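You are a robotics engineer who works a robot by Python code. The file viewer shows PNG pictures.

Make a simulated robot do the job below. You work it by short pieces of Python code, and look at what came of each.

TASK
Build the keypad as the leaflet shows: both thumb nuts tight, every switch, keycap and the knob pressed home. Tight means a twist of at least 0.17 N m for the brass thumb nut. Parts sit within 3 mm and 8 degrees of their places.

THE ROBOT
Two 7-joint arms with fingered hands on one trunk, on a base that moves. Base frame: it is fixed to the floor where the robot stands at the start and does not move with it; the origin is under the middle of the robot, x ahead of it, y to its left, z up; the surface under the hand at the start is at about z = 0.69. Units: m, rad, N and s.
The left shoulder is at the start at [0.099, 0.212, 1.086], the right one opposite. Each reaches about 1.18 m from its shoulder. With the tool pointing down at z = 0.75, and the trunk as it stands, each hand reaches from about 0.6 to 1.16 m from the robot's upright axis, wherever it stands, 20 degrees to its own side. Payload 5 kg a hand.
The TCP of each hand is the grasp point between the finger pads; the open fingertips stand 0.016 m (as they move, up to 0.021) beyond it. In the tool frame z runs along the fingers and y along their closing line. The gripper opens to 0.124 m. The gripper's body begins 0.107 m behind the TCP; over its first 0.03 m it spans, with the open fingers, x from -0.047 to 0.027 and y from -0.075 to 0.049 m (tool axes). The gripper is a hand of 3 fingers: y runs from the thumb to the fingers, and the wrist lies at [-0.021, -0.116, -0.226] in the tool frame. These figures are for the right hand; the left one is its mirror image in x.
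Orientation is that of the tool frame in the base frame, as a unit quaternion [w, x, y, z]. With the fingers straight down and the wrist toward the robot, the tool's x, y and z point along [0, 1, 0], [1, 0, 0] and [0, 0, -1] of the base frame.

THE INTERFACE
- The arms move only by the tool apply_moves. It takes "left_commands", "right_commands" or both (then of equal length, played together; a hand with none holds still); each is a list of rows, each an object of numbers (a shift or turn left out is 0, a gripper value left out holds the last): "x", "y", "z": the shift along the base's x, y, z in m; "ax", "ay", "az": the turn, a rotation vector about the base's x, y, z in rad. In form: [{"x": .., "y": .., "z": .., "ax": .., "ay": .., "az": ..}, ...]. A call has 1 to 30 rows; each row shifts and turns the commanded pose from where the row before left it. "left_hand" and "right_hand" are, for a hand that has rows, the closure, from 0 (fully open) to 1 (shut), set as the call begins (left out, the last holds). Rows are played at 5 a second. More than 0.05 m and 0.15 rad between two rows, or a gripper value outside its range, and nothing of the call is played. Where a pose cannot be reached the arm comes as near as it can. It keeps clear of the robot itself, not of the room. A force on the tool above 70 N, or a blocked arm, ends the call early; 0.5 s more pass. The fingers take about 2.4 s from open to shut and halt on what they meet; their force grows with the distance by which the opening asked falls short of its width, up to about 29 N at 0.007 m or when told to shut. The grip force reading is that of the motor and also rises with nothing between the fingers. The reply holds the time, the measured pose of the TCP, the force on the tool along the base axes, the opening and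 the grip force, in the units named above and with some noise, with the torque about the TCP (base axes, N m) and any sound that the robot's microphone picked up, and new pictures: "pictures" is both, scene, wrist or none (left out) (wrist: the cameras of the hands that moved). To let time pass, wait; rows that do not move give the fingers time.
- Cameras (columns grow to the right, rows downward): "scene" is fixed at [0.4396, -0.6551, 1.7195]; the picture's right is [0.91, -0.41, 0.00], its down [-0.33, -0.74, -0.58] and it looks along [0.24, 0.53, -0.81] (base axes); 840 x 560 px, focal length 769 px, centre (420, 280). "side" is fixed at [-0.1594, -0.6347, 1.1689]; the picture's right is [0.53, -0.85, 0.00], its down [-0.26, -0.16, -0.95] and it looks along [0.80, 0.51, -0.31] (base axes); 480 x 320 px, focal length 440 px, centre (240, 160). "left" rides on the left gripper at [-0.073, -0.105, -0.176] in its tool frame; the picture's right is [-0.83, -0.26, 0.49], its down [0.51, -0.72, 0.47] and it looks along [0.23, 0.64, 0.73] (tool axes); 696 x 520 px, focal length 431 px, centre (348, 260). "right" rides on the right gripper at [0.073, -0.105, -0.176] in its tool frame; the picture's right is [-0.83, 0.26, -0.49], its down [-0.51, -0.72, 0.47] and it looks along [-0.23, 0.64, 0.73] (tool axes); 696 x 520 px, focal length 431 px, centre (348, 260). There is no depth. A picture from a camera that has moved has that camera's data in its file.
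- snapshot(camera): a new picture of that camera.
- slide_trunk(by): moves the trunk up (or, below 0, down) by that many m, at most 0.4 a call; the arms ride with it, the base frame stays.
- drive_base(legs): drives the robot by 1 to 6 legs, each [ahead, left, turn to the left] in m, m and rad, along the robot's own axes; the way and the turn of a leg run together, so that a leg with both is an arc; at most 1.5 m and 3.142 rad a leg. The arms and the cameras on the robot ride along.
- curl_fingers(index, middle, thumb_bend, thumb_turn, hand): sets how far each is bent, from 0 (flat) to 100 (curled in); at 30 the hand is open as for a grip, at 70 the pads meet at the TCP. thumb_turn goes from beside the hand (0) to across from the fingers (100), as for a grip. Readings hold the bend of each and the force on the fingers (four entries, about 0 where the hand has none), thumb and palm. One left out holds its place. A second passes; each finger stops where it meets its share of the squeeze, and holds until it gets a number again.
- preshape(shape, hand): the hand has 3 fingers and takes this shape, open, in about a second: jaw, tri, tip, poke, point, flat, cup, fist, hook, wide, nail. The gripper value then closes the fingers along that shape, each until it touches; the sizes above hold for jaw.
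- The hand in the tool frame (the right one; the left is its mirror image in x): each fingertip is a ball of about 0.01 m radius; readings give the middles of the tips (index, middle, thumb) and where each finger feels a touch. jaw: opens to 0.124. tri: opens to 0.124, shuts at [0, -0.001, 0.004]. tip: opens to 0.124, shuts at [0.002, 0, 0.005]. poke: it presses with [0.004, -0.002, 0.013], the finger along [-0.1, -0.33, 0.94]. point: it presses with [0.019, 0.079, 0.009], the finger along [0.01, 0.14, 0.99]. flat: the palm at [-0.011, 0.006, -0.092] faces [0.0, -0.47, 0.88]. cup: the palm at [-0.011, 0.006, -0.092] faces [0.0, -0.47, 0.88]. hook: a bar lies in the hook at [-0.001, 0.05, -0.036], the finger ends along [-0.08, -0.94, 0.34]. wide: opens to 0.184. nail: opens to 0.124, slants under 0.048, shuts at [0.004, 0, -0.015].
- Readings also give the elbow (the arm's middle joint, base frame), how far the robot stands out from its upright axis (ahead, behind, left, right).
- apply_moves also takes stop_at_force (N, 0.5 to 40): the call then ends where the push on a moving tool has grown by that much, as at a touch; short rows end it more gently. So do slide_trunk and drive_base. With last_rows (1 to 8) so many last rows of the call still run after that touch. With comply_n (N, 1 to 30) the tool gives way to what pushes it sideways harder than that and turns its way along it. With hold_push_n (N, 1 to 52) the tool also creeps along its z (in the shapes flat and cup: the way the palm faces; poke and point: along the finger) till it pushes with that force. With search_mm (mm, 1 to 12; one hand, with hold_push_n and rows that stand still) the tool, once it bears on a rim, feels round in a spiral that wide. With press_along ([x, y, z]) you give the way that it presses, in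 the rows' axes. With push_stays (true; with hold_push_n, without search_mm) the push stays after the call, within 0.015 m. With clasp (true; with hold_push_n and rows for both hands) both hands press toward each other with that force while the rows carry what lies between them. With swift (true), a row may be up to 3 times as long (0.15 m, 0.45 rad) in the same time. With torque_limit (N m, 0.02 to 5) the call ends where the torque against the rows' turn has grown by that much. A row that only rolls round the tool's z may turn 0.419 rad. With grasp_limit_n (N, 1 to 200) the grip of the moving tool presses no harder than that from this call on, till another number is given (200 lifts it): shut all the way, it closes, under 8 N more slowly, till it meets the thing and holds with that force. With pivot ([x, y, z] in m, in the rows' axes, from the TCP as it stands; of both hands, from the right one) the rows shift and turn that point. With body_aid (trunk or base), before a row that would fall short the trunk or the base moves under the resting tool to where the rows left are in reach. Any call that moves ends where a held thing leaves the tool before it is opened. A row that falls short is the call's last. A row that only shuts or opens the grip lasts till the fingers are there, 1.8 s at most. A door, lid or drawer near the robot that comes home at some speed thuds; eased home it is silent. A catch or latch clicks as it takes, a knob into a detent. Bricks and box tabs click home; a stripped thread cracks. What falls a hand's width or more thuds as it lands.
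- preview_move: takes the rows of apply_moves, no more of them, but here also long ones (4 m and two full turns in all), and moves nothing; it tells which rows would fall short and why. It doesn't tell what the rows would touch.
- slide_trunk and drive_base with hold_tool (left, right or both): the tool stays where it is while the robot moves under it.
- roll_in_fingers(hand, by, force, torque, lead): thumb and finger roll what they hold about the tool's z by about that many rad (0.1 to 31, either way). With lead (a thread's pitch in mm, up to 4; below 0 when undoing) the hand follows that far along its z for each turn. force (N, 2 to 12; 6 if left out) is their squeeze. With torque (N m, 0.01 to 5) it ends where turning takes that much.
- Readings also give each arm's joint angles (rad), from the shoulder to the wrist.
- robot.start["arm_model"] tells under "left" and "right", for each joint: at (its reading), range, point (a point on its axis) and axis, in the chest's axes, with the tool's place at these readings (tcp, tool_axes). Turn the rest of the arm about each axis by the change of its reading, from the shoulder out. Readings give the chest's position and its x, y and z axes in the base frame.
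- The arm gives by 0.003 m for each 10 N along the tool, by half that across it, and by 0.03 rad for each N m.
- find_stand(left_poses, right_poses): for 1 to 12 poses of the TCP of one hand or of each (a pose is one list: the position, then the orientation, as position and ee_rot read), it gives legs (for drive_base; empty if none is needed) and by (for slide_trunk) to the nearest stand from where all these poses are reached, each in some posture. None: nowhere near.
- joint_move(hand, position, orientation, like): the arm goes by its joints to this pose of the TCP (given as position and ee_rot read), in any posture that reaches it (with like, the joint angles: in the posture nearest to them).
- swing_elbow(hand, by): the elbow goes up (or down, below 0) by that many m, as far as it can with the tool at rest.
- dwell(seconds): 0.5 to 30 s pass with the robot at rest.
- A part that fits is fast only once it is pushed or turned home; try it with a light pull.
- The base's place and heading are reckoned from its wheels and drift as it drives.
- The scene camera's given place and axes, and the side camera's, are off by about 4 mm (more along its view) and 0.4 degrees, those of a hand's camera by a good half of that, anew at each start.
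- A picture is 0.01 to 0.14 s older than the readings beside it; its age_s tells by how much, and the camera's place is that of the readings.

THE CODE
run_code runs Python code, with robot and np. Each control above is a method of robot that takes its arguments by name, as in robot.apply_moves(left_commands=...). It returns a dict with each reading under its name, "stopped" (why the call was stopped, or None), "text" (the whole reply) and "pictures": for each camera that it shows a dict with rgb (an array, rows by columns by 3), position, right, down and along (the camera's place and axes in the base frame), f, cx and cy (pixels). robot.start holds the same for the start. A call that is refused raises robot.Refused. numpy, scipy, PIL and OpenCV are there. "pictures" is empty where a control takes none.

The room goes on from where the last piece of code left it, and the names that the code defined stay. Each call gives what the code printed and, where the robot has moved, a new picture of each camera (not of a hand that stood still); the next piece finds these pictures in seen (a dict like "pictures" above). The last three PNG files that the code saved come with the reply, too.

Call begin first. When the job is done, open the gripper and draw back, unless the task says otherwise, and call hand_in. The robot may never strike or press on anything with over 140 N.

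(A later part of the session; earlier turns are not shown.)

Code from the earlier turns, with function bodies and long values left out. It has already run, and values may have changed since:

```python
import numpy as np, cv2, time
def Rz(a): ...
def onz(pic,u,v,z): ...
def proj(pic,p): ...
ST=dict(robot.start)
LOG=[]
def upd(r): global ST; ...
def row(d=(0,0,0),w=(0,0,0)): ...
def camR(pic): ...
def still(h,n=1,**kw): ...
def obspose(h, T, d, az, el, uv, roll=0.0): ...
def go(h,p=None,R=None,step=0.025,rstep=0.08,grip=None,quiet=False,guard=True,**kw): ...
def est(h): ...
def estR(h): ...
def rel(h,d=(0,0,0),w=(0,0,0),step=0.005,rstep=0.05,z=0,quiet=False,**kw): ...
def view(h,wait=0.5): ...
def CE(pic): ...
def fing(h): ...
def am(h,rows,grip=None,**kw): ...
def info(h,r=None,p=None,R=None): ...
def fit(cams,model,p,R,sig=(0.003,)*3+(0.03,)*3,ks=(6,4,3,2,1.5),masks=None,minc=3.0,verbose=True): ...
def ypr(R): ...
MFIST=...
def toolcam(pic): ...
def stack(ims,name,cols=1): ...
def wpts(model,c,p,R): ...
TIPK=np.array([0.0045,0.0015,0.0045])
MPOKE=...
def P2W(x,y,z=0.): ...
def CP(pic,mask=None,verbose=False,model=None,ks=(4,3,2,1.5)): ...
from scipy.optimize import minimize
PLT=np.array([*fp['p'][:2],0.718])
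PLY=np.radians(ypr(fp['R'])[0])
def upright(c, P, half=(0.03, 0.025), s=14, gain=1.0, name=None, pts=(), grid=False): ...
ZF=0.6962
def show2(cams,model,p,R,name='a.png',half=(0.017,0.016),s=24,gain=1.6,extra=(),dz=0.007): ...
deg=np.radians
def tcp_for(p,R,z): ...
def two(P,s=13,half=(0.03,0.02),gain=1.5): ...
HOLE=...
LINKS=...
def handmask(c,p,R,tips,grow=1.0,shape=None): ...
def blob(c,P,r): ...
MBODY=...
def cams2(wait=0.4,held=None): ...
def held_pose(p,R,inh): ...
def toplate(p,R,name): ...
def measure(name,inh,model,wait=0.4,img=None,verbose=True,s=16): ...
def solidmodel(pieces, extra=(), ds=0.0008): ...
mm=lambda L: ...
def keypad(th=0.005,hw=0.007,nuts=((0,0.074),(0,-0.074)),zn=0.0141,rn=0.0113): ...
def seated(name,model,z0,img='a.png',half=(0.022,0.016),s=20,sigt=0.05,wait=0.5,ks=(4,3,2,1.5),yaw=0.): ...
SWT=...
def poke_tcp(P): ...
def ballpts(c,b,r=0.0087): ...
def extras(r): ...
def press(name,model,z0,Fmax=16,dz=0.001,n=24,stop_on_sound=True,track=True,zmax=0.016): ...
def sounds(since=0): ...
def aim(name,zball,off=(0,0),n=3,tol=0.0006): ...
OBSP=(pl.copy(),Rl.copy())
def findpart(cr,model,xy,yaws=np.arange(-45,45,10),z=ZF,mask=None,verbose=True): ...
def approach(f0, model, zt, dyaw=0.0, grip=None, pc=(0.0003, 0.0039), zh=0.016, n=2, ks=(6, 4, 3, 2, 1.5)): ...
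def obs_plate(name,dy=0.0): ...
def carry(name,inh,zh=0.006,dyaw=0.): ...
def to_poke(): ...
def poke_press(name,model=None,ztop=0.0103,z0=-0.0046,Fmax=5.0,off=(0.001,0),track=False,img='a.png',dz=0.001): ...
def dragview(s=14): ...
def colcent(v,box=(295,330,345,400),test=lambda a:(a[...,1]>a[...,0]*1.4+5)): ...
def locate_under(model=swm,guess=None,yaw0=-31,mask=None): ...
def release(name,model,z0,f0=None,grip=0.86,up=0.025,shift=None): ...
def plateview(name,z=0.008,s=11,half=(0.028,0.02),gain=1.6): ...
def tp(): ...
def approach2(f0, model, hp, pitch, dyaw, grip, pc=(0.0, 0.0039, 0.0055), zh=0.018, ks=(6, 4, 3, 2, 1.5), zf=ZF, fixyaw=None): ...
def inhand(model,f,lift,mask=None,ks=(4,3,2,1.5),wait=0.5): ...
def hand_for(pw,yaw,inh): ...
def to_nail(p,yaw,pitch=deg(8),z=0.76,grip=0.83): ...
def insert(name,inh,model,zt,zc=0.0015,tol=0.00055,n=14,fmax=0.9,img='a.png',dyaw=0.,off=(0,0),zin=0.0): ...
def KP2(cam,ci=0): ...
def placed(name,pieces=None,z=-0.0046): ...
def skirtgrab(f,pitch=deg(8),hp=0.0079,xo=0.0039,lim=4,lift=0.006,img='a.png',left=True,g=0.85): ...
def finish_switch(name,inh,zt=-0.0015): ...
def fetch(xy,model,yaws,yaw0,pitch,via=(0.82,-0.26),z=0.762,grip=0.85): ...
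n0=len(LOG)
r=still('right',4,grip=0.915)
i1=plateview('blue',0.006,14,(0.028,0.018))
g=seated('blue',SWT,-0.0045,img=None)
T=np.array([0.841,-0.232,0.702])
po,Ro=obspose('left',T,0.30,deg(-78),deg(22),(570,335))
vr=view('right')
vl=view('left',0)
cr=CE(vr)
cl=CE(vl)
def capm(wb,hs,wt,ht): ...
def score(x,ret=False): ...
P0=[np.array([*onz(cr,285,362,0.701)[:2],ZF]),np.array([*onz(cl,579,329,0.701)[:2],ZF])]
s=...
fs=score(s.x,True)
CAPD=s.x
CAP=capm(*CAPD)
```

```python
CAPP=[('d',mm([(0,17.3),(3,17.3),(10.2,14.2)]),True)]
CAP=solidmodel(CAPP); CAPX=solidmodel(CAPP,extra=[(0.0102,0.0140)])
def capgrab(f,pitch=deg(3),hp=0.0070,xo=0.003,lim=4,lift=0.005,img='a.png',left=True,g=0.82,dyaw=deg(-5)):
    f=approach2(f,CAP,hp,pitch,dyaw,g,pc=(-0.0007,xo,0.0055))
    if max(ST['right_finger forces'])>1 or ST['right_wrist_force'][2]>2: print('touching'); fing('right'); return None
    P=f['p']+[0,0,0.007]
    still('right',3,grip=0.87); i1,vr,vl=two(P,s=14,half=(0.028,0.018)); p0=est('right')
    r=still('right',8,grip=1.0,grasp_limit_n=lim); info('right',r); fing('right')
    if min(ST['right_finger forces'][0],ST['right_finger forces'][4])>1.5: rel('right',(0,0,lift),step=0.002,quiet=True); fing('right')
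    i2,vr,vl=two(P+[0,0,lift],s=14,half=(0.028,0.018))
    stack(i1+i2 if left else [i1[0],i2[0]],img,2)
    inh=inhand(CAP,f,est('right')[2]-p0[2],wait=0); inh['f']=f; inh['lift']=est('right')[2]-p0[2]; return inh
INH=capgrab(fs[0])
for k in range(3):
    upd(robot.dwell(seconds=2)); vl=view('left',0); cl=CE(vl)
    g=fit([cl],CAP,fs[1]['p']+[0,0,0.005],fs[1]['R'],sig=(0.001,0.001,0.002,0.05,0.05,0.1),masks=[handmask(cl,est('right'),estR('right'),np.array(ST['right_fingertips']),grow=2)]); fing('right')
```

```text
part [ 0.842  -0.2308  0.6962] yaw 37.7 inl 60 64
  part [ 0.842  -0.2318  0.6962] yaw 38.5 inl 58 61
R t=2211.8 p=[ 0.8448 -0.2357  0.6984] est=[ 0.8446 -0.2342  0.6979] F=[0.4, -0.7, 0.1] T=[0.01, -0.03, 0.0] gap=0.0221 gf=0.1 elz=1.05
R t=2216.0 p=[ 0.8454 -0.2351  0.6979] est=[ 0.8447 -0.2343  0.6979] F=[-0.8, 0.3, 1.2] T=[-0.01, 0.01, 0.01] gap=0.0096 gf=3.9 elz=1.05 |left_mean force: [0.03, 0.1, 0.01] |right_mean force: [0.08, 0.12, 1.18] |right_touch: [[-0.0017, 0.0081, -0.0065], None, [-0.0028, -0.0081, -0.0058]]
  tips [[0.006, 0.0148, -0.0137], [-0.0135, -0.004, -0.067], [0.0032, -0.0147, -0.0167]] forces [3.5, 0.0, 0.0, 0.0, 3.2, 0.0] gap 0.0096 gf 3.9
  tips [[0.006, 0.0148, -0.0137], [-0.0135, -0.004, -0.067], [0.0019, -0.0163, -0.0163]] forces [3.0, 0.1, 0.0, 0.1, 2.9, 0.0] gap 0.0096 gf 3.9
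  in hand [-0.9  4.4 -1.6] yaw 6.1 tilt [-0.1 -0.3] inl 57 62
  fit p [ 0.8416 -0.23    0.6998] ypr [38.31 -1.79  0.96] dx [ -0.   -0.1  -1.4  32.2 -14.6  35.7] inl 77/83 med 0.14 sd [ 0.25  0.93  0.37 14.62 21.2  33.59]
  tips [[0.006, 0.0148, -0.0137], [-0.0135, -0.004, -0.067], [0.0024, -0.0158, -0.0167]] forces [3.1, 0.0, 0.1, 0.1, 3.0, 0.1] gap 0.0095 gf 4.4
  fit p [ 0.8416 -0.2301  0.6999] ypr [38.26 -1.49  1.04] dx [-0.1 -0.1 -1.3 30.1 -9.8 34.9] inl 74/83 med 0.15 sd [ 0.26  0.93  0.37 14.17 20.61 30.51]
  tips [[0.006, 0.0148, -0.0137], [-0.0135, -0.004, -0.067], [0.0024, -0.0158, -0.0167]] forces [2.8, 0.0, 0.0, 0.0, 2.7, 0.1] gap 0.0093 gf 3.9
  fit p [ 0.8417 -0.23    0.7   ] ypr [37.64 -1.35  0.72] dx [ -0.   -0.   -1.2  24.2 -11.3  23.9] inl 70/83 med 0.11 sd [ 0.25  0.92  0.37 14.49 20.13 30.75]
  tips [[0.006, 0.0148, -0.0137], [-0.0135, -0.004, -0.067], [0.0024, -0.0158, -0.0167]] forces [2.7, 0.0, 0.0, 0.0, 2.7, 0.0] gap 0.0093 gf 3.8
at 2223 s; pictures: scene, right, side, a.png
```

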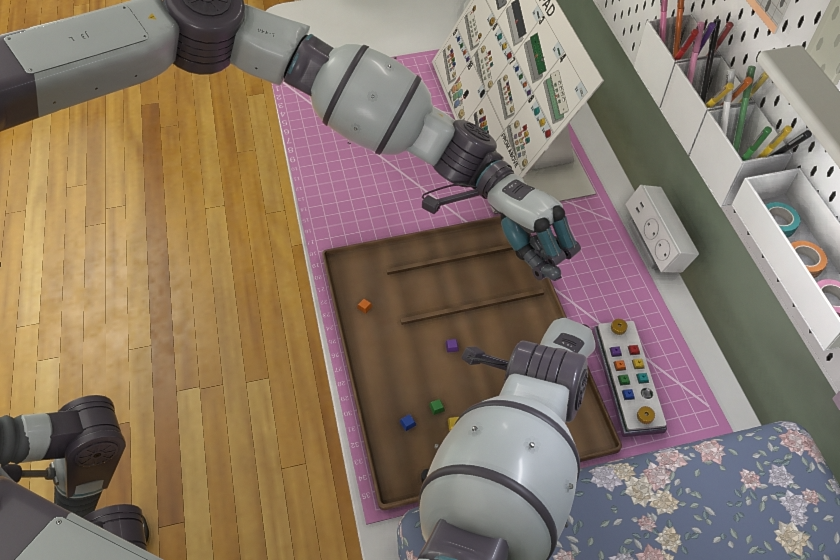

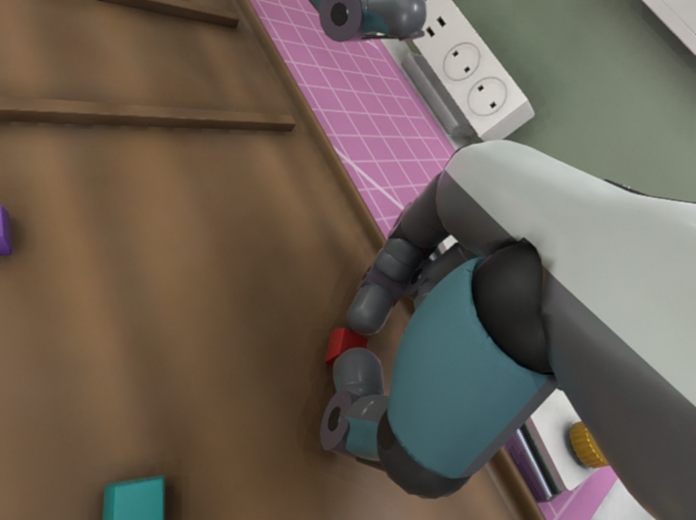

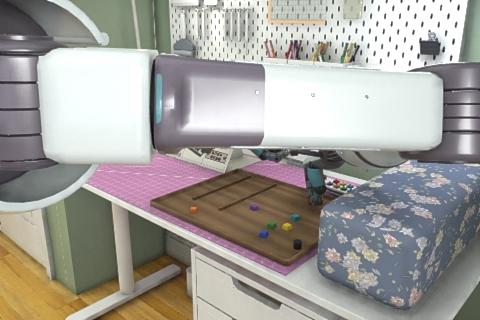

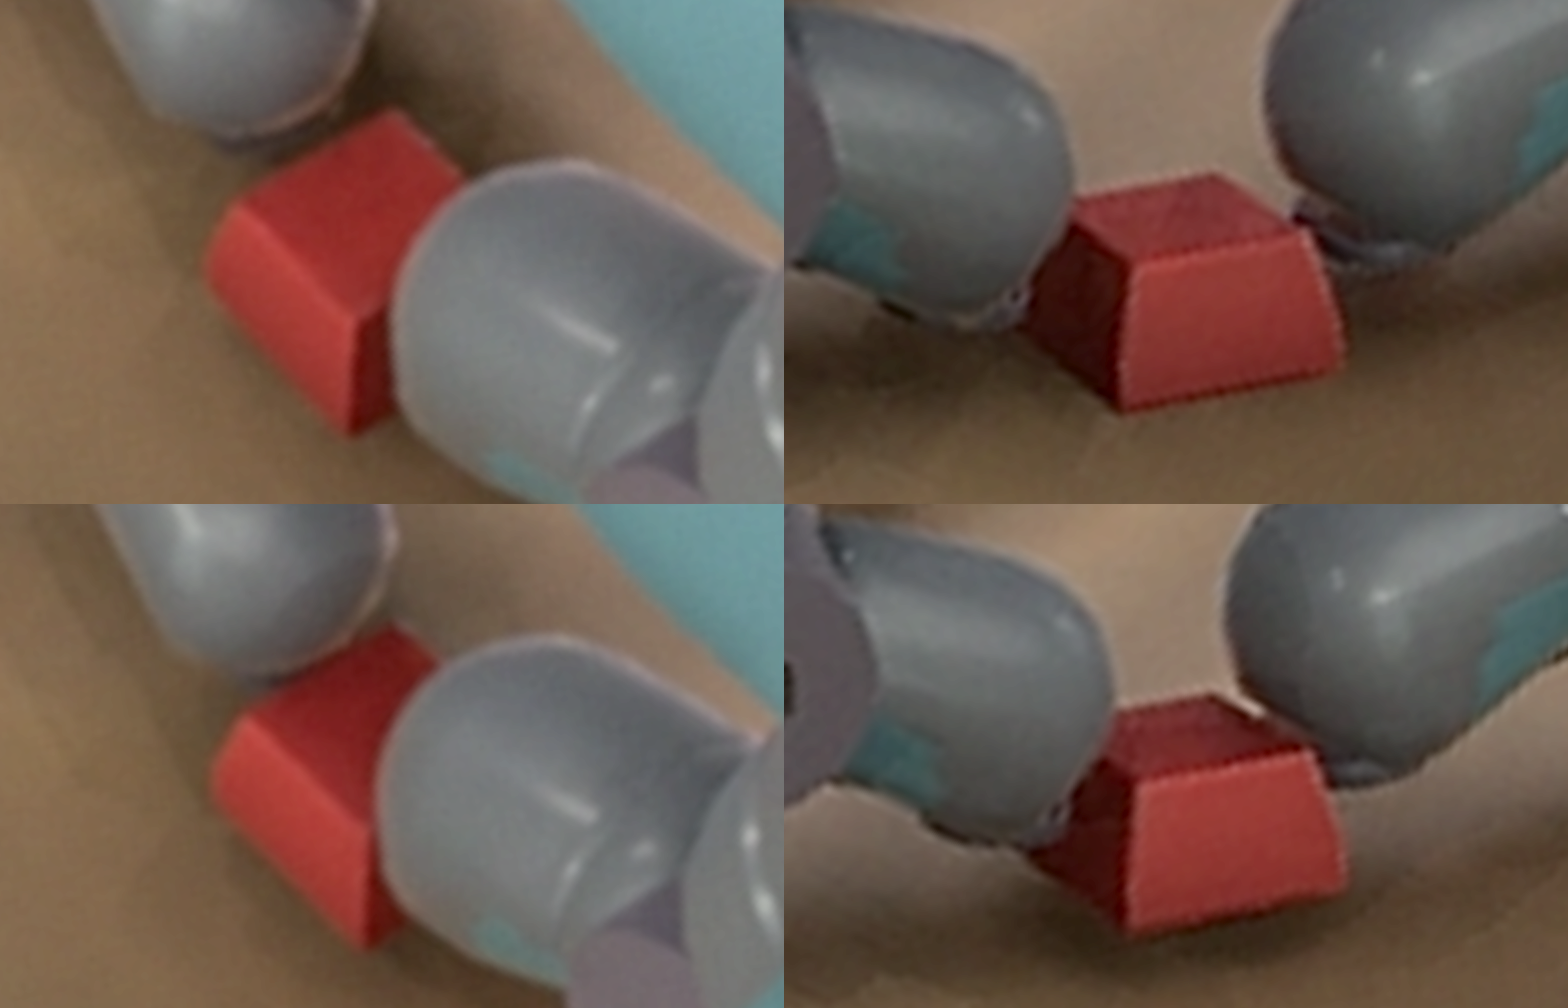

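```python
for k in range(3):
    upd(robot.dwell(seconds=5)); vl=view('left',0); cl=CE(vl)
    g=fit([cl],CAP,g['p'],g['R'],sig=(0.0005,0.0005,0.002,0.05,0.05,0.1),masks=[handmask(cl,est('right'),estR('right'),np.array(ST['right_fingertips']),grow=2)]); fing('right')
```

```text
fit p [ 0.8416 -0.23    0.6998] ypr [38.1  -2.48  0.77] dx [ -0.   -0.1  -0.2  12.7 -14.9   8.1] inl 75/84 med 0.16 sd [ 0.2   0.49  0.21 14.56 21.4  34.17]
  tips [[0.006, 0.0148, -0.0137], [-0.0135, -0.004, -0.067], [0.0024, -0.0158, -0.0167]] forces [3.0, 0.0, 0.0, 0.0, 3.0, 0.1] gap 0.0093 gf 4.2
  fit p [ 0.8412 -0.2301  0.6996] ypr [42.04 -2.1   0.87] dx [-0.5 -0.1 -0.1 -2.8  6.1 68.8] inl 72/86 med 0.11 sd [ 0.2   0.48  0.21 14.14 19.05 33.33]
  tips [[0.0057, 0.0138, -0.0149], [-0.0135, -0.004, -0.067], [0.0024, -0.0158, -0.0167]] forces [3.0, 0.0, 0.0, 0.1, 3.1, 0.0] gap 0.0084 gf 4.1
  fit p [ 0.8416 -0.2301  0.6996] ypr [39.7  -0.02  1.26] dx [  0.4   0.   -0.  -18.8  31.9 -40.7] inl 79/87 med 0.16 sd [ 0.19  0.48  0.21 14.5  19.83 29.93]
  tips [[0.0059, 0.0158, -0.0139], [-0.0135, -0.004, -0.067], [0.0024, -0.0158, -0.0167]] forces [3.5, 0.0, 0.0, 0.1, 3.4, 0.0] gap 0.0086 gf 4.3
at 2238 s; pictures: scene, side
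```

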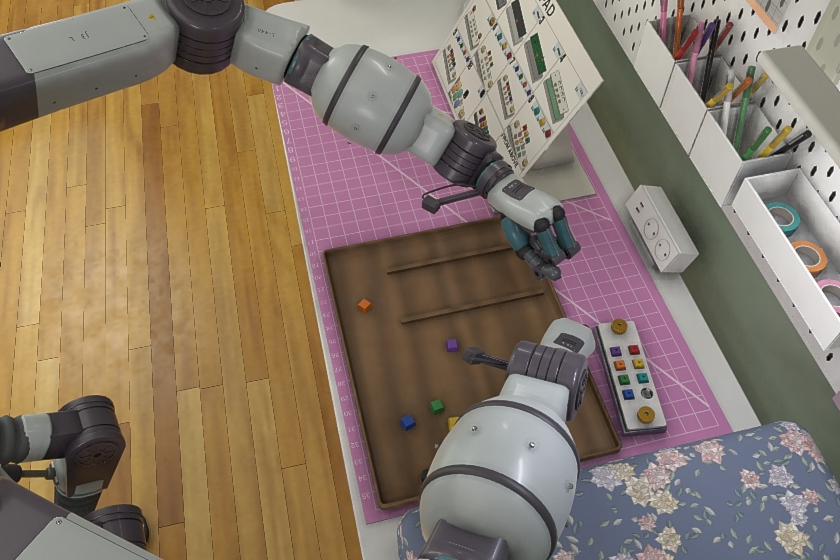

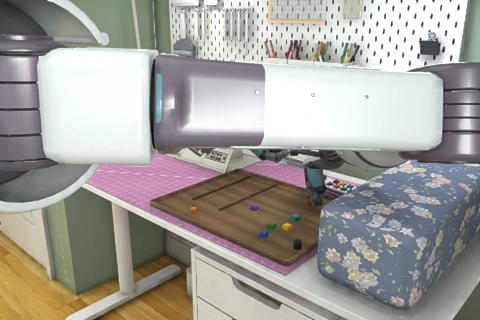

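```python
rel('right',(0,0,-0.0037),step=0.001,quiet=True); still('right',4,grip=0.82); fing('right'); rel('right',(0,0,0.02),step=0.004,quiet=True)
vr=view('right'); cr=CE(vr); f=findpart(cr,CAP,(0.842,-0.231),[34,40,46],mask=handmask(cr,est('right'),estR('right'),vr['tips'])|MBODY)
INH=capgrab(f,hp=0.0062,lim=2.5,xo=0.002)
```

```text
tips [[0.0052, 0.0211, -0.0155], [-0.0126, -0.0038, -0.0564], [0.0024, -0.0216, -0.0156]] forces [0.1, 0.1, 0.0, 0.0, 0.0, 0.0] gap 0.0226 gf 0.0
  part [ 0.8414 -0.2299  0.6962] yaw 36.8 inl 69 70
  part [ 0.8416 -0.2296  0.6962] yaw 36.3 inl 58 64
  part [ 0.8419 -0.2302  0.6962] yaw 37.3 inl 58 62
R t=2247.1 p=[ 0.8427 -0.2316  0.6963] est=[ 0.8436 -0.2314  0.6968] F=[-0.6, 0.6, 0.3] T=[-0.01, 0.01, -0.02] gap=0.0226 gf=0.1 elz=1.05
R t=2251.4 p=[ 0.8426 -0.2316  0.6967] est=[ 0.8436 -0.2314  0.6968] F=[0.1, 0.5, -0.5] T=[-0.01, -0.03, -0.02] gap=0.0101 gf=2.7 elz=1.05 |left_mean force: [-0.04, 0.08, -0.08] |right_mean force: [-0.15, 0.04, 0.5] |right_touch: [[-0.0019, 0.0079, -0.006], None, [-0.0017, -0.0086, -0.006]]
  tips [[0.0051, 0.0152, -0.0141], [-0.0132, -0.0038, -0.0612], [0.0027, -0.0165, -0.0173]] forces [2.4, 0.0, 0.0, 0.0, 2.2, 0.0] gap 0.0101 gf 2.7
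  tips [[0.0051, 0.0152, -0.0141], [-0.0132, -0.0038, -0.0612], [0.0027, -0.0165, -0.0173]] forces [1.9, 0.0, 0.0, 0.0, 2.0, 0.1] gap 0.01 gf 2.6
  in hand [-0.8  1.8 -0.6] yaw 5.2 tilt [0.1 0.2] inl 55 57
at 2253 s; pictures: scene, side, a.png
```

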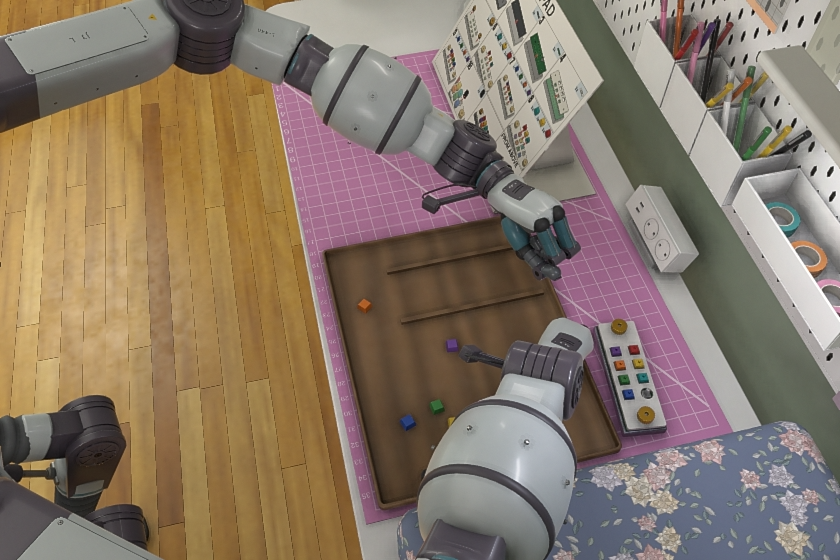

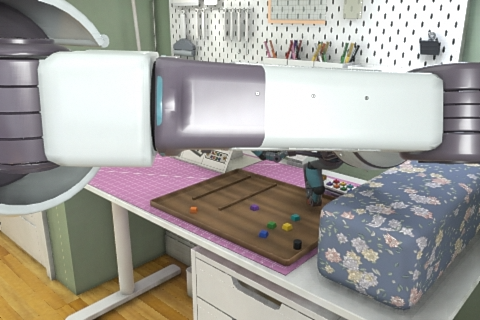

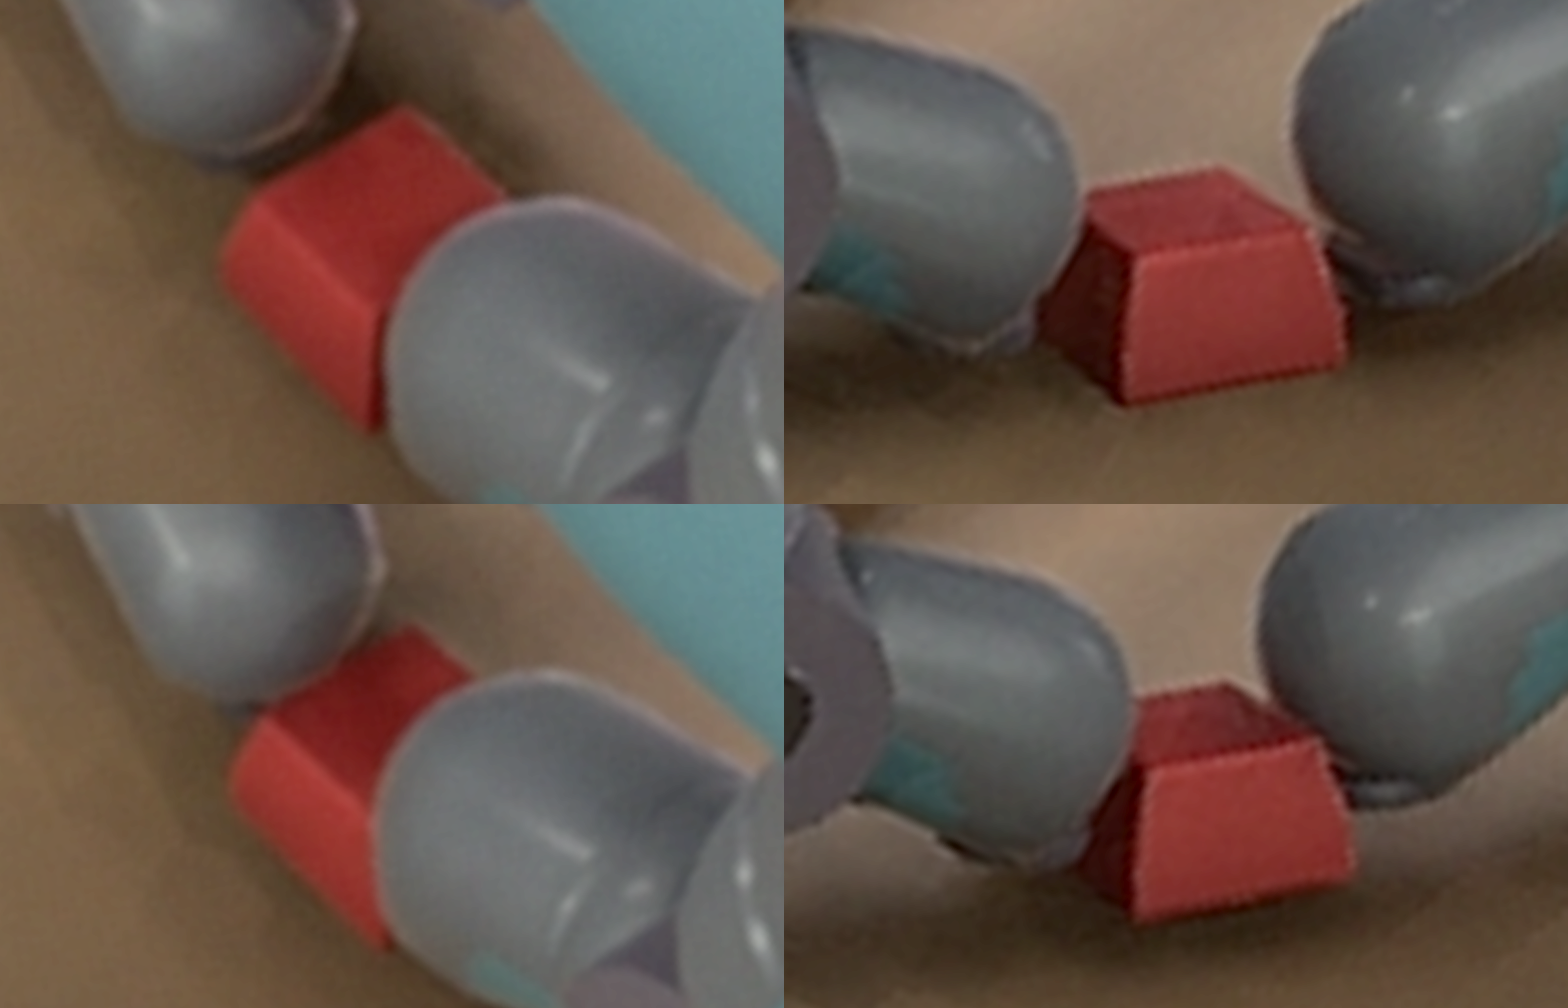

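```python
HELDR=0.0135
def cams2(wait=0.5,held=None):
    vr=view('right',wait); vl=view('left',0); out=[]; p,R=est('right'),estR('right'); masks=[]
    for v,m0 in ((vr,MBODY),(vl,MFIST)):
        c0=CE(v)
        if ST['right_shape'] in LINKS: hm=handmask(c0,p,R,vr['tips'],grow=1.0 if v is vr else 2.0)|m0
        elif v is vr: hm=MPOKE
        else: b=p+R@TIPK; hm=m0|blob(c0,b,0.0098)|blob(c0,b+[0,0,0.014],0.014)
        m=hm.copy()
        if held is not None: m|=blob(c0,held+[0,0,0.005],HELDR)
        out.append(CP(v,mask=m)); masks.append(hm)
    ct=toolcam(vr); Rt=camR(out[0])@camR(ct).T; pt=out[0]['position']-Rt@ct['position']
    return out,masks,pt,Rt
def carry(name,inh,zh=0.006,dyaw=0.,zs=0.752):
    obs_plate(name)
    if est('right')[2]<zs: go('right',[*est('right')[:2],zs],estR('right'),step=0.007,quiet=True)
    p,R=hand_for(P2W(*HOLE[name],zh),PLY+dyaw,inh); zt=max(zs,p[2]+0.012)
    go('right',[p[0]-0.02,p[1]-0.012,zt],R,step=0.015,rstep=0.06,quiet=True)
    go('right',p+[0,0,0.010],R,step=0.008,stop_at_force=3,quiet=True)
    return go('right',p,R,step=0.004,stop_at_force=2)
def lower(name,inh,model,zt,fmax=1.0,n=10,off=(0,0)):
    g0=ST['right_finger_gap']; ims=[]
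    for j in range(n):
        r=am('right',[row((0,0,-0.001))]); f=measure(name,inh,model,verbose=False); F=np.array(ST['right_mean force'])
        h=toplate(*held_pose(f['pt'],f['Rt'],inh),name)[0]
        print('   hand',h,'seen',*toplate(f['p'],f['R'],name),f['inl'],f['n'],'F',np.round(F,1),ST['right_finger_gap'],ST['right_finger forces'][0],ST['right_finger forces'][4],extras(r))
        if r['stopped'] or abs(ST['right_finger_gap']-g0)>0.003 or F[2]>fmax or h[2]<zt*1000+0.5: break
    return f
n0=len(LOG)
carry('red',INH,zh=0.017)
f=insert('red',INH,CAP,0.0125,zc=0.012,zin=0.0104,tol=0.0005,img=None)
show2(f['cams'],CAP,f['p'],f['R'],half=(0.028,0.02),s=16,gain=1.5,dz=0.0); fing('right')
```

```text
R t=2264.4 p=[ 0.9767 -0.251   0.7365] est=[ 0.9763 -0.2504  0.7359] F=[0.3, 0.2, -0.3] T=[0.0, -0.03, 0.02] gap=0.0100 gf=2.3 elz=1.06 eR=[0.001, 0.001, -0.007] |right_touch: [[-0.0009, 0.0082, -0.0063], None, [-0.0011, -0.0089, -0.0063]]
  seen [ 0.95 -1.8  18.01] [-0.9  0.9  1.2] inl 77 97 F [ 0.4 -0.2 -0.4]
  seen [-0.04  0.46 16.22] [-1.6  1.1  0.4] inl 92 101 F [ 0.2 -0.  -0. ]
  seen [-0.28 -0.49 14.16] [-0.5  1.2  0.2] inl 94 103 F [ 0.  -0.1 -0.1]
  seen [-0.62  0.96 13.21] [-1.   1.6 -0.3] inl 91 103 F [ 0.2  0.2 -0. ]
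  seen [-0.58  0.87 13.27] [-1.3  1.4 -0.3] inl 93 102 F [ 0.4  0.1 -0.3]
  seen [-0.85  0.93 12.1 ] [-1.4  2.6 -0.7] inl 91 103 F [ 0.3 -0.1 -0.2]
  seen [-0.99  0.92 12.19] [-0.6  3.2 -1.1] inl 91 105 F [ 0.2 -0.2 -0.1]
  seen [-0.96  0.81 11.06] [-0.6  3.5 -1.2] inl 92 107 F [-0.  -0.2  0. ]
  seen [-0.06 -0.31 12.13] [-0.5  2.8 -1.4] inl 93 106 F [ 0.2 -0.1  0.2]
  insert ends: down
  tips [[0.0051, 0.0152, -0.0141], [-0.0132, -0.0038, -0.0612], [0.0027, -0.0165, -0.0173]] forces [1.9, 0.0, 0.1, 0.0, 1.9, 0.2] gap 0.01 gf 2.8
at 2273 s; pictures: scene, right, left, side, a.png
```

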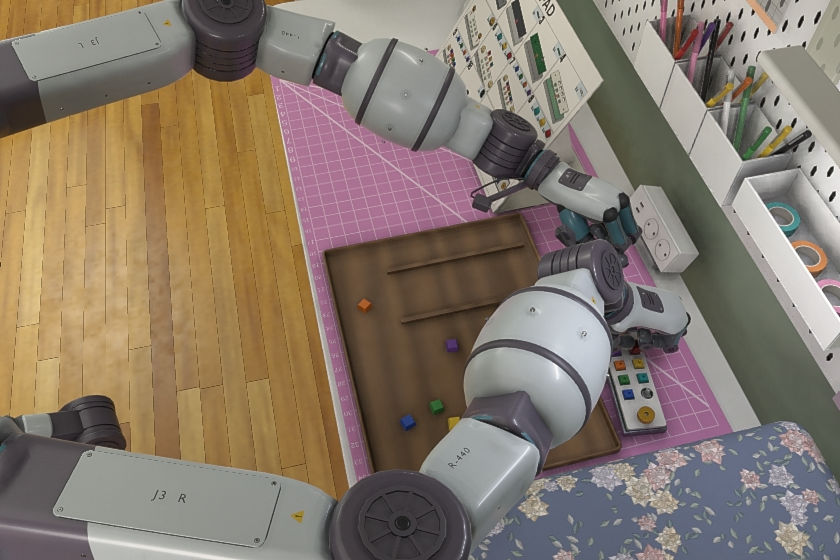

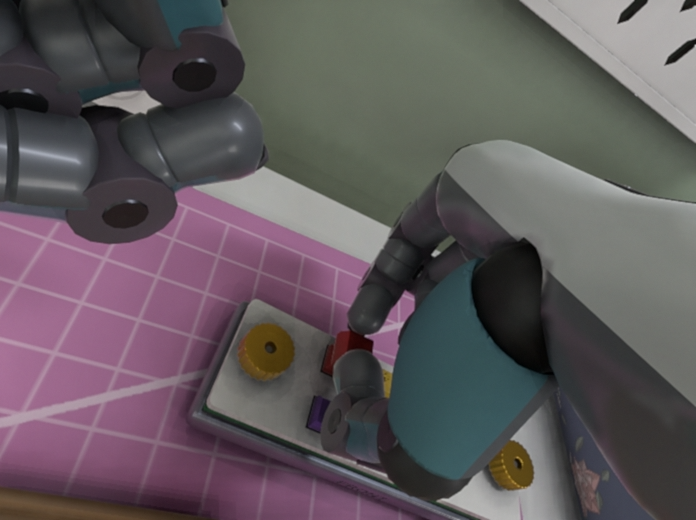

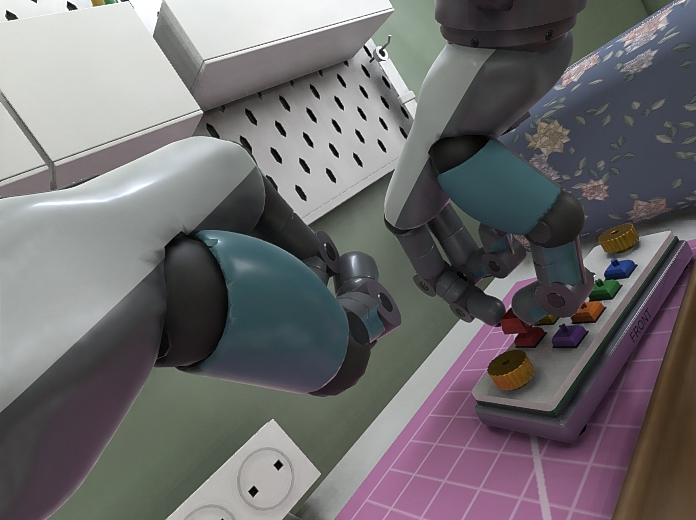

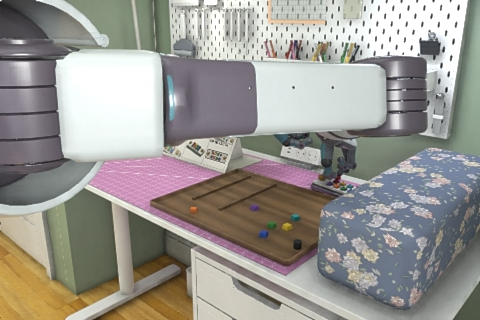

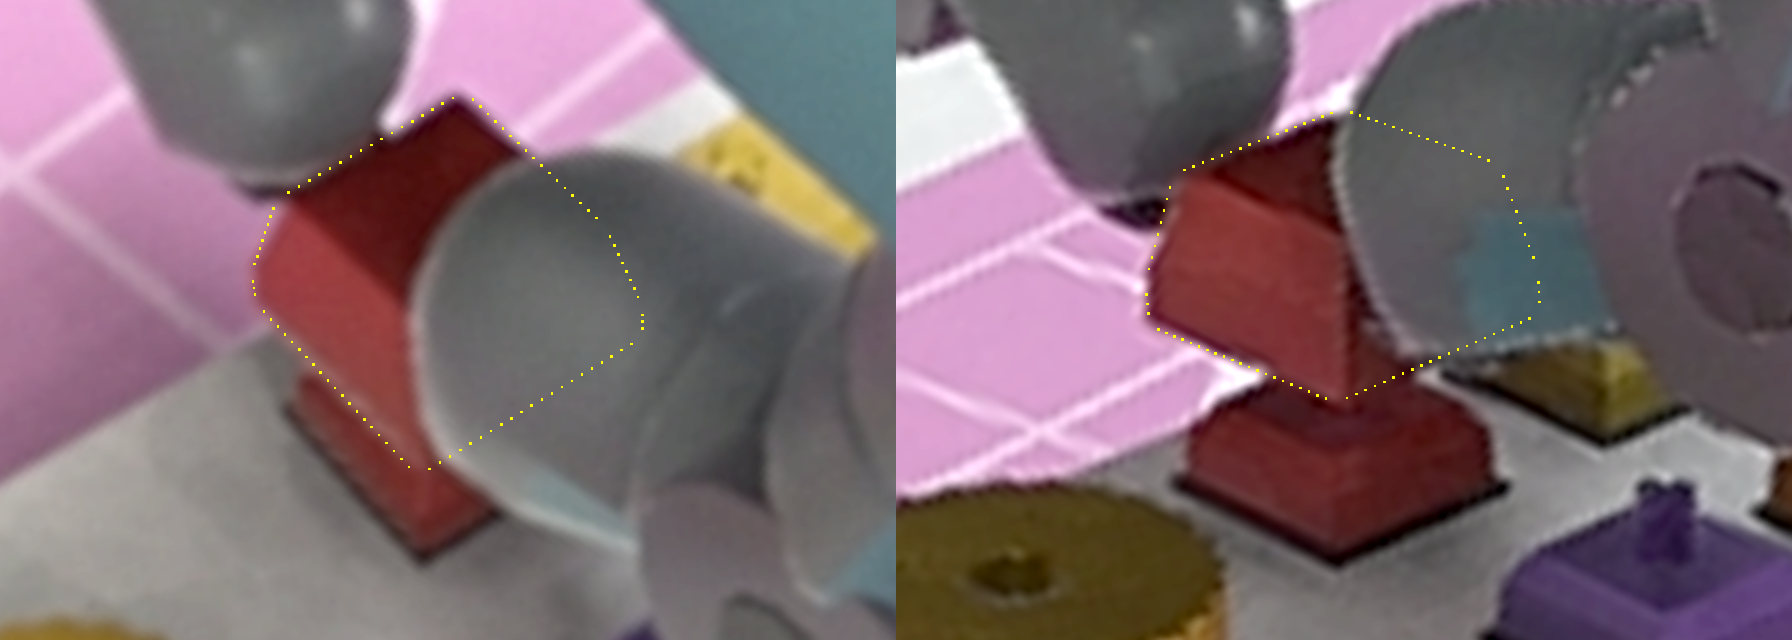

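```python
f=lower('red',INH,CAP,0.004,fmax=0.9,n=9)
show2(f['cams'],CAP,f['p'],f['R'],half=(0.028,0.02),s=16,gain=1.5,dz=0.002); fing('right'); print(sounds(n0))
```

```text
hand [-0.03 -0.3  11.07] seen [-0.19 -0.14 11.17] [-0.3  3.9 -1.4] 90 106 F [ 0.3 -0.2  0.2] 0.01 1.9 2.0 []
   hand [-1.   -0.25 10.04] seen [-1.14 -0.09 10.14] [ 0.   3.5 -0.9] 91 104 F [0.1 0.3 0.3] 0.01 1.9 1.9 []
   hand [-0.27 -0.16  9.6 ] seen [-0.61  0.19  9.98] [-0.   4.3  0.4] 87 101 F [-1.   0.3  1.1] 0.01 1.9 3.0 []
  tips [[0.0051, 0.0152, -0.0141], [-0.0132, -0.0038, -0.0612], [0.0027, -0.0165, -0.0173]] forces [1.9, 0.0, 0.1, 0.0, 3.0, 0.0] gap 0.01 gf 2.5
[]
at 2276 s; pictures: scene, side, a.png
```

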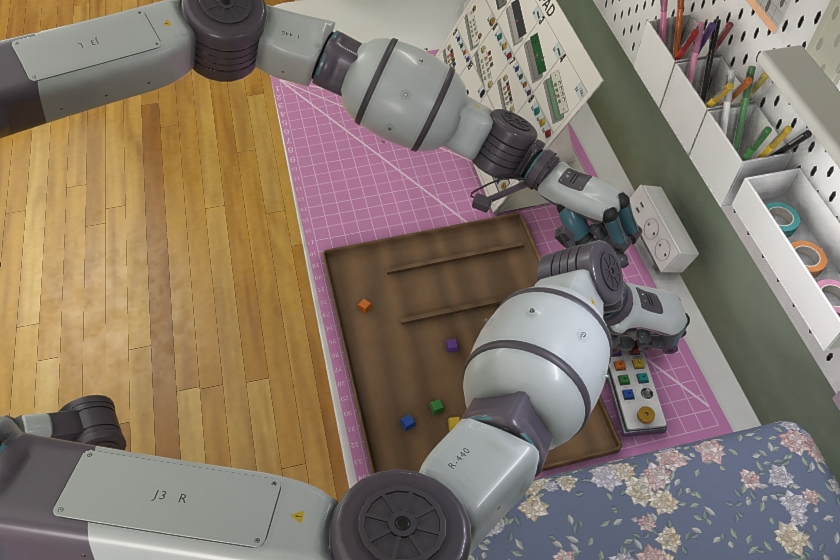

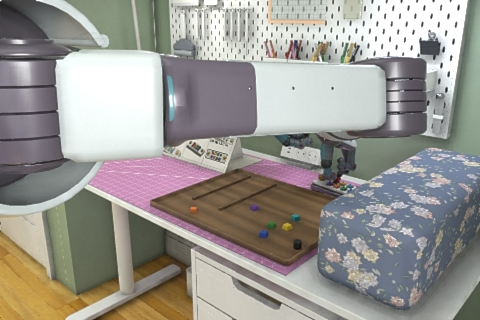

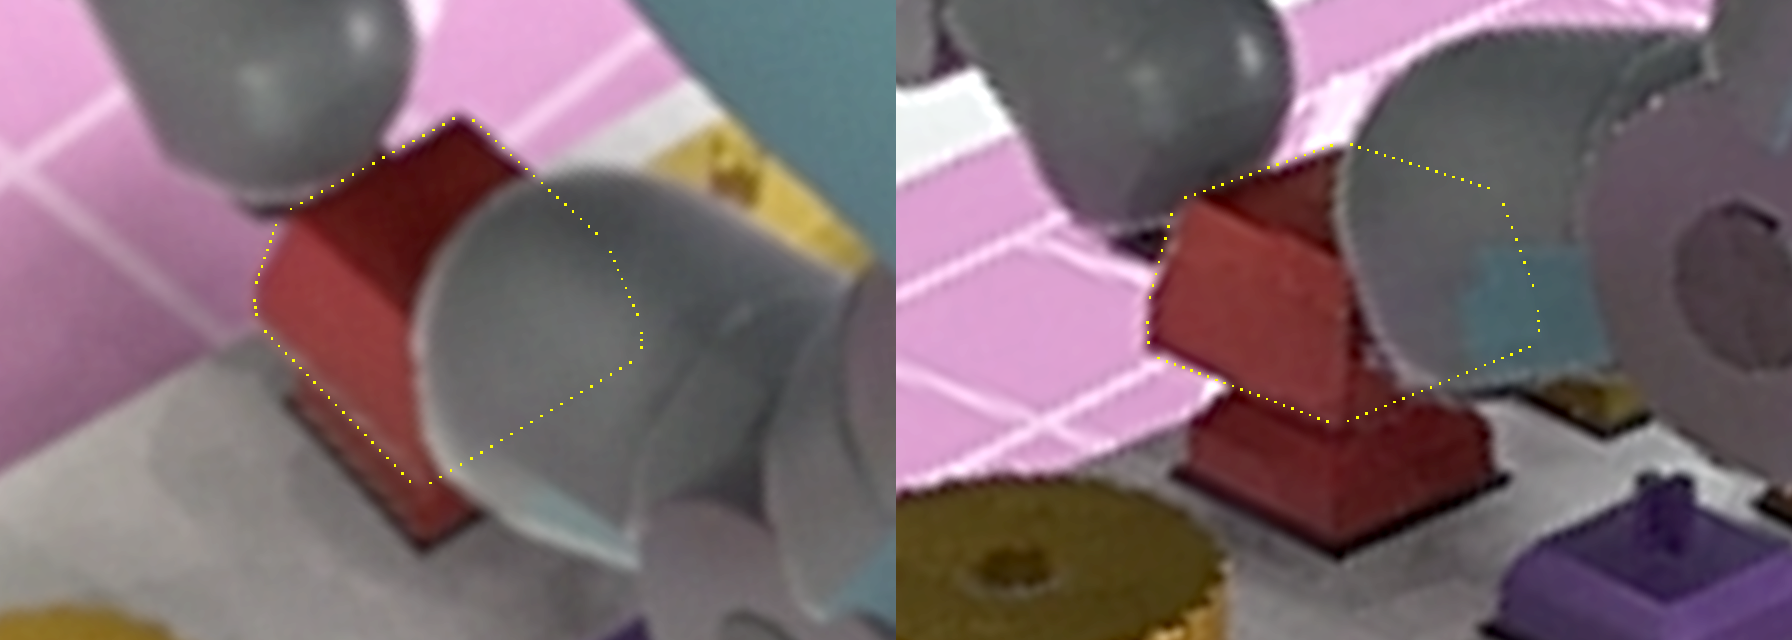

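```python
def seek(name,inh,model,zin,zt,tol=0.00045,n=14,fmax=0.9):
    # stays just over zin till centred, then goes on down; rises again if it bears off centre
    Rp=Rz(PLY); tg=P2W(*HOLE[name]); g0=ST['right_finger_gap']; why='steps'
    for j in range(n):
        f=measure(name,inh,model,verbose=False); F=np.array(ST['right_mean force']); e=Rp.T@(f['p']-tg); h=Rp.T@(held_pose(f['pt'],f['Rt'],inh)[0]-tg)
        print('   hand',np.round(h*1000,2),'seen',*toplate(f['p'],f['R'],name),f['inl'],f['n'],'F',np.round(F,1),ST['right_finger_gap'],ST['right_finger forces'][0],ST['right_finger forces'][4])
        if abs(ST['right_finger_gap']-g0)>0.003: why='slipped'; break
        if e[2]<zt+0.0005: why='down'; break
        ok=np.abs(e[:2]).max()<tol; bears=F[2]>fmax
        if bears and (ok or e[2]<zin-0.0012): why='bears'; break
        if ok or e[2]<zin-0.0012: d=np.array([0,0,-0.001])
        else: d=-(Rp@e)*0.5; d[2]=0.001 if (bears or e[2]<zin) else 0
        r=am('right',[row(d)])
        if extras(r): print('   ',extras(r))
        if r['stopped']: why='stopped'; break
    print('  seek ends:',why); f['why']=why; return f
f=seek('red',INH,CAP,0.0104,0.0065)
show2(f['cams'],CAP,f['p'],f['R'],half=(0.028,0.02),s=16,gain=1.5,dz=0.002); fing('right'); print(sounds(n0))
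```

```text
hand [-0.25 -0.24  9.54] seen [-0.63  0.12  9.95] [0.5 3.9 0.4] 85 100 F [-0.7  0.5  0.8] 0.01 2.2 3.0
   hand [-0.28 -0.27  9.65] seen [-0.59  0.07 10.  ] [0.3 3.6 0.4] 89 105 F [-0.2  0.7  0.2] 0.01 2.0 2.3
   hand [-0.25 -0.36 10.62] seen [-0.43 -0.13 10.74] [ 0.3  3.2 -0.5] 95 107 F [ 0.   0.2 -0.2] 0.01 2.1 2.0
   hand [ 0.41 -0.37 10.22] seen [-0.15 -0.05 10.66] [0.2 4.2 0. ] 91 103 F [-0.8  0.2  1.2] 0.01 1.9 3.2
  seek ends: bears
  tips [[0.0046, 0.0151, -0.0141], [-0.0132, -0.0038, -0.0612], [0.0027, -0.0165, -0.0173]] forces [1.9, 0.1, 0.1, 0.1, 3.2, 0.0] gap 0.01 gf 2.4
[]
at 2279 s; pictures: scene, side, a.png
```

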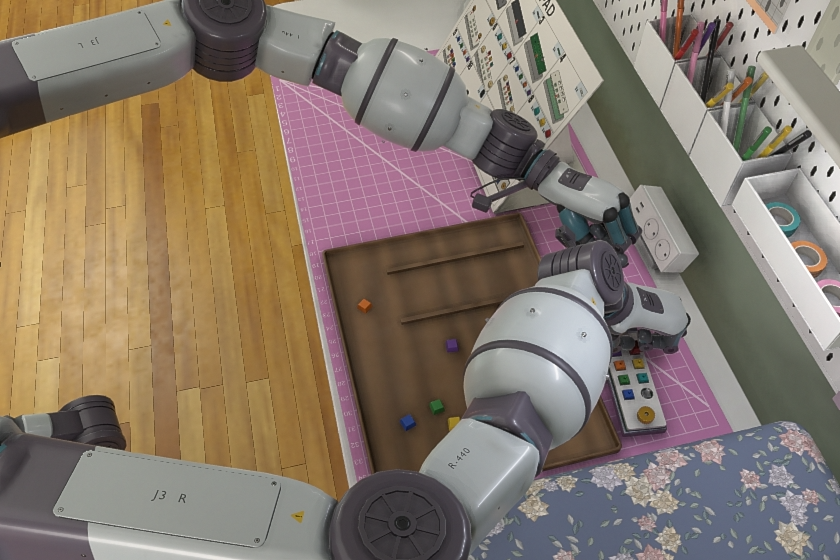

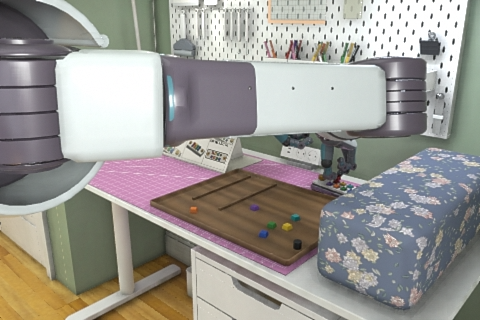

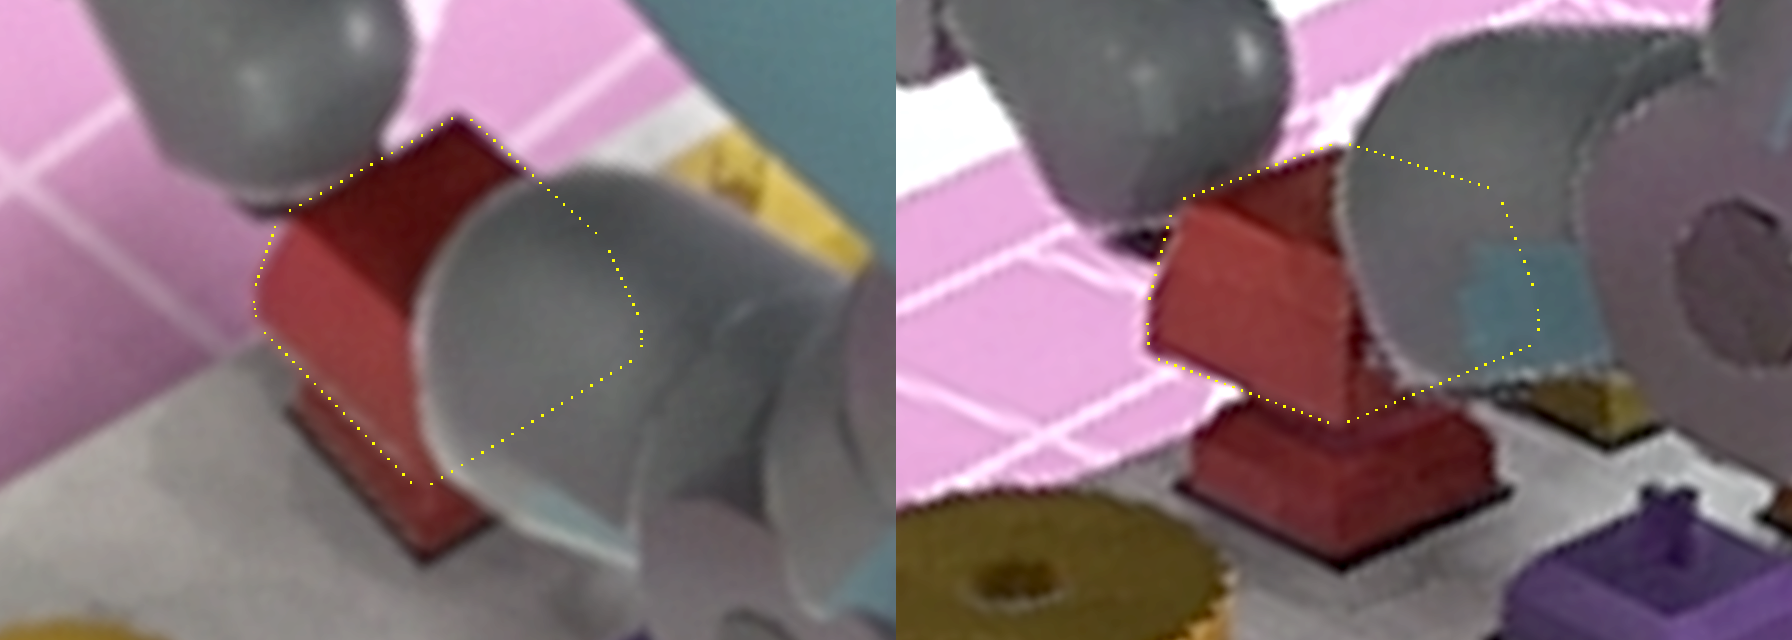

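```python
def look(name,inh,model,k=3):
    f=measure(name,inh,model,verbose=False); F=np.array(ST['right_mean force'])
    r=still('right',k+2); F=(F+np.array(ST['right_mean force'])*2)/3; Fp=Rz(PLY).T@F
    print('   hand',toplate(*held_pose(f['pt'],f['Rt'],inh),name)[0],'seen',*toplate(f['p'],f['R'],name),f['inl'],f['n'],'Fp',np.round(Fp,1),ST['right_finger_gap'],ST['right_finger forces'][0],ST['right_finger forces'][4],extras(r))
    return f,Fp
for d in ((-0.001,0,0),(0,0,-0.001),(0,0,-0.001)):
    r=am('right',[row(Rz(PLY)@np.array(d))]); f,Fp=look('red',INH,CAP)
    if Fp[2]>1.5 or r['stopped']: break
show2(f['cams'],CAP,f['p'],f['R'],half=(0.028,0.02),s=16,gain=1.5,dz=0.002); fing('right'); print(sounds(n0))
```

```text
hand [-0.57 -0.34  9.39] seen [-1.    0.21  9.96] [-0.1  3.5  1. ] 89 103 Fp [-0.1  0.3  0.4] 0.01 2.2 2.2 []
   hand [-0.59 -0.3   9.32] seen [-1.07  0.26  9.96] [0.2 2.9 0.7] 89 98 Fp [0.  0.1 0.4] 0.01 2.1 2.2 []
   hand [-0.58 -0.29  9.3 ] seen [-0.97  0.26  9.81] [0.3 2.9 1.4] 86 96 Fp [0.  0.3 0.2] 0.01 2.2 2.2 []
  tips [[0.0046, 0.0151, -0.0141], [-0.0132, -0.0038, -0.0612], [0.0027, -0.0165, -0.0173]] forces [2.2, 0.0, 0.0, 0.1, 2.2, 0.0] gap 0.01 gf 2.6
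[]
at 2285 s; pictures: scene, side, a.png
```

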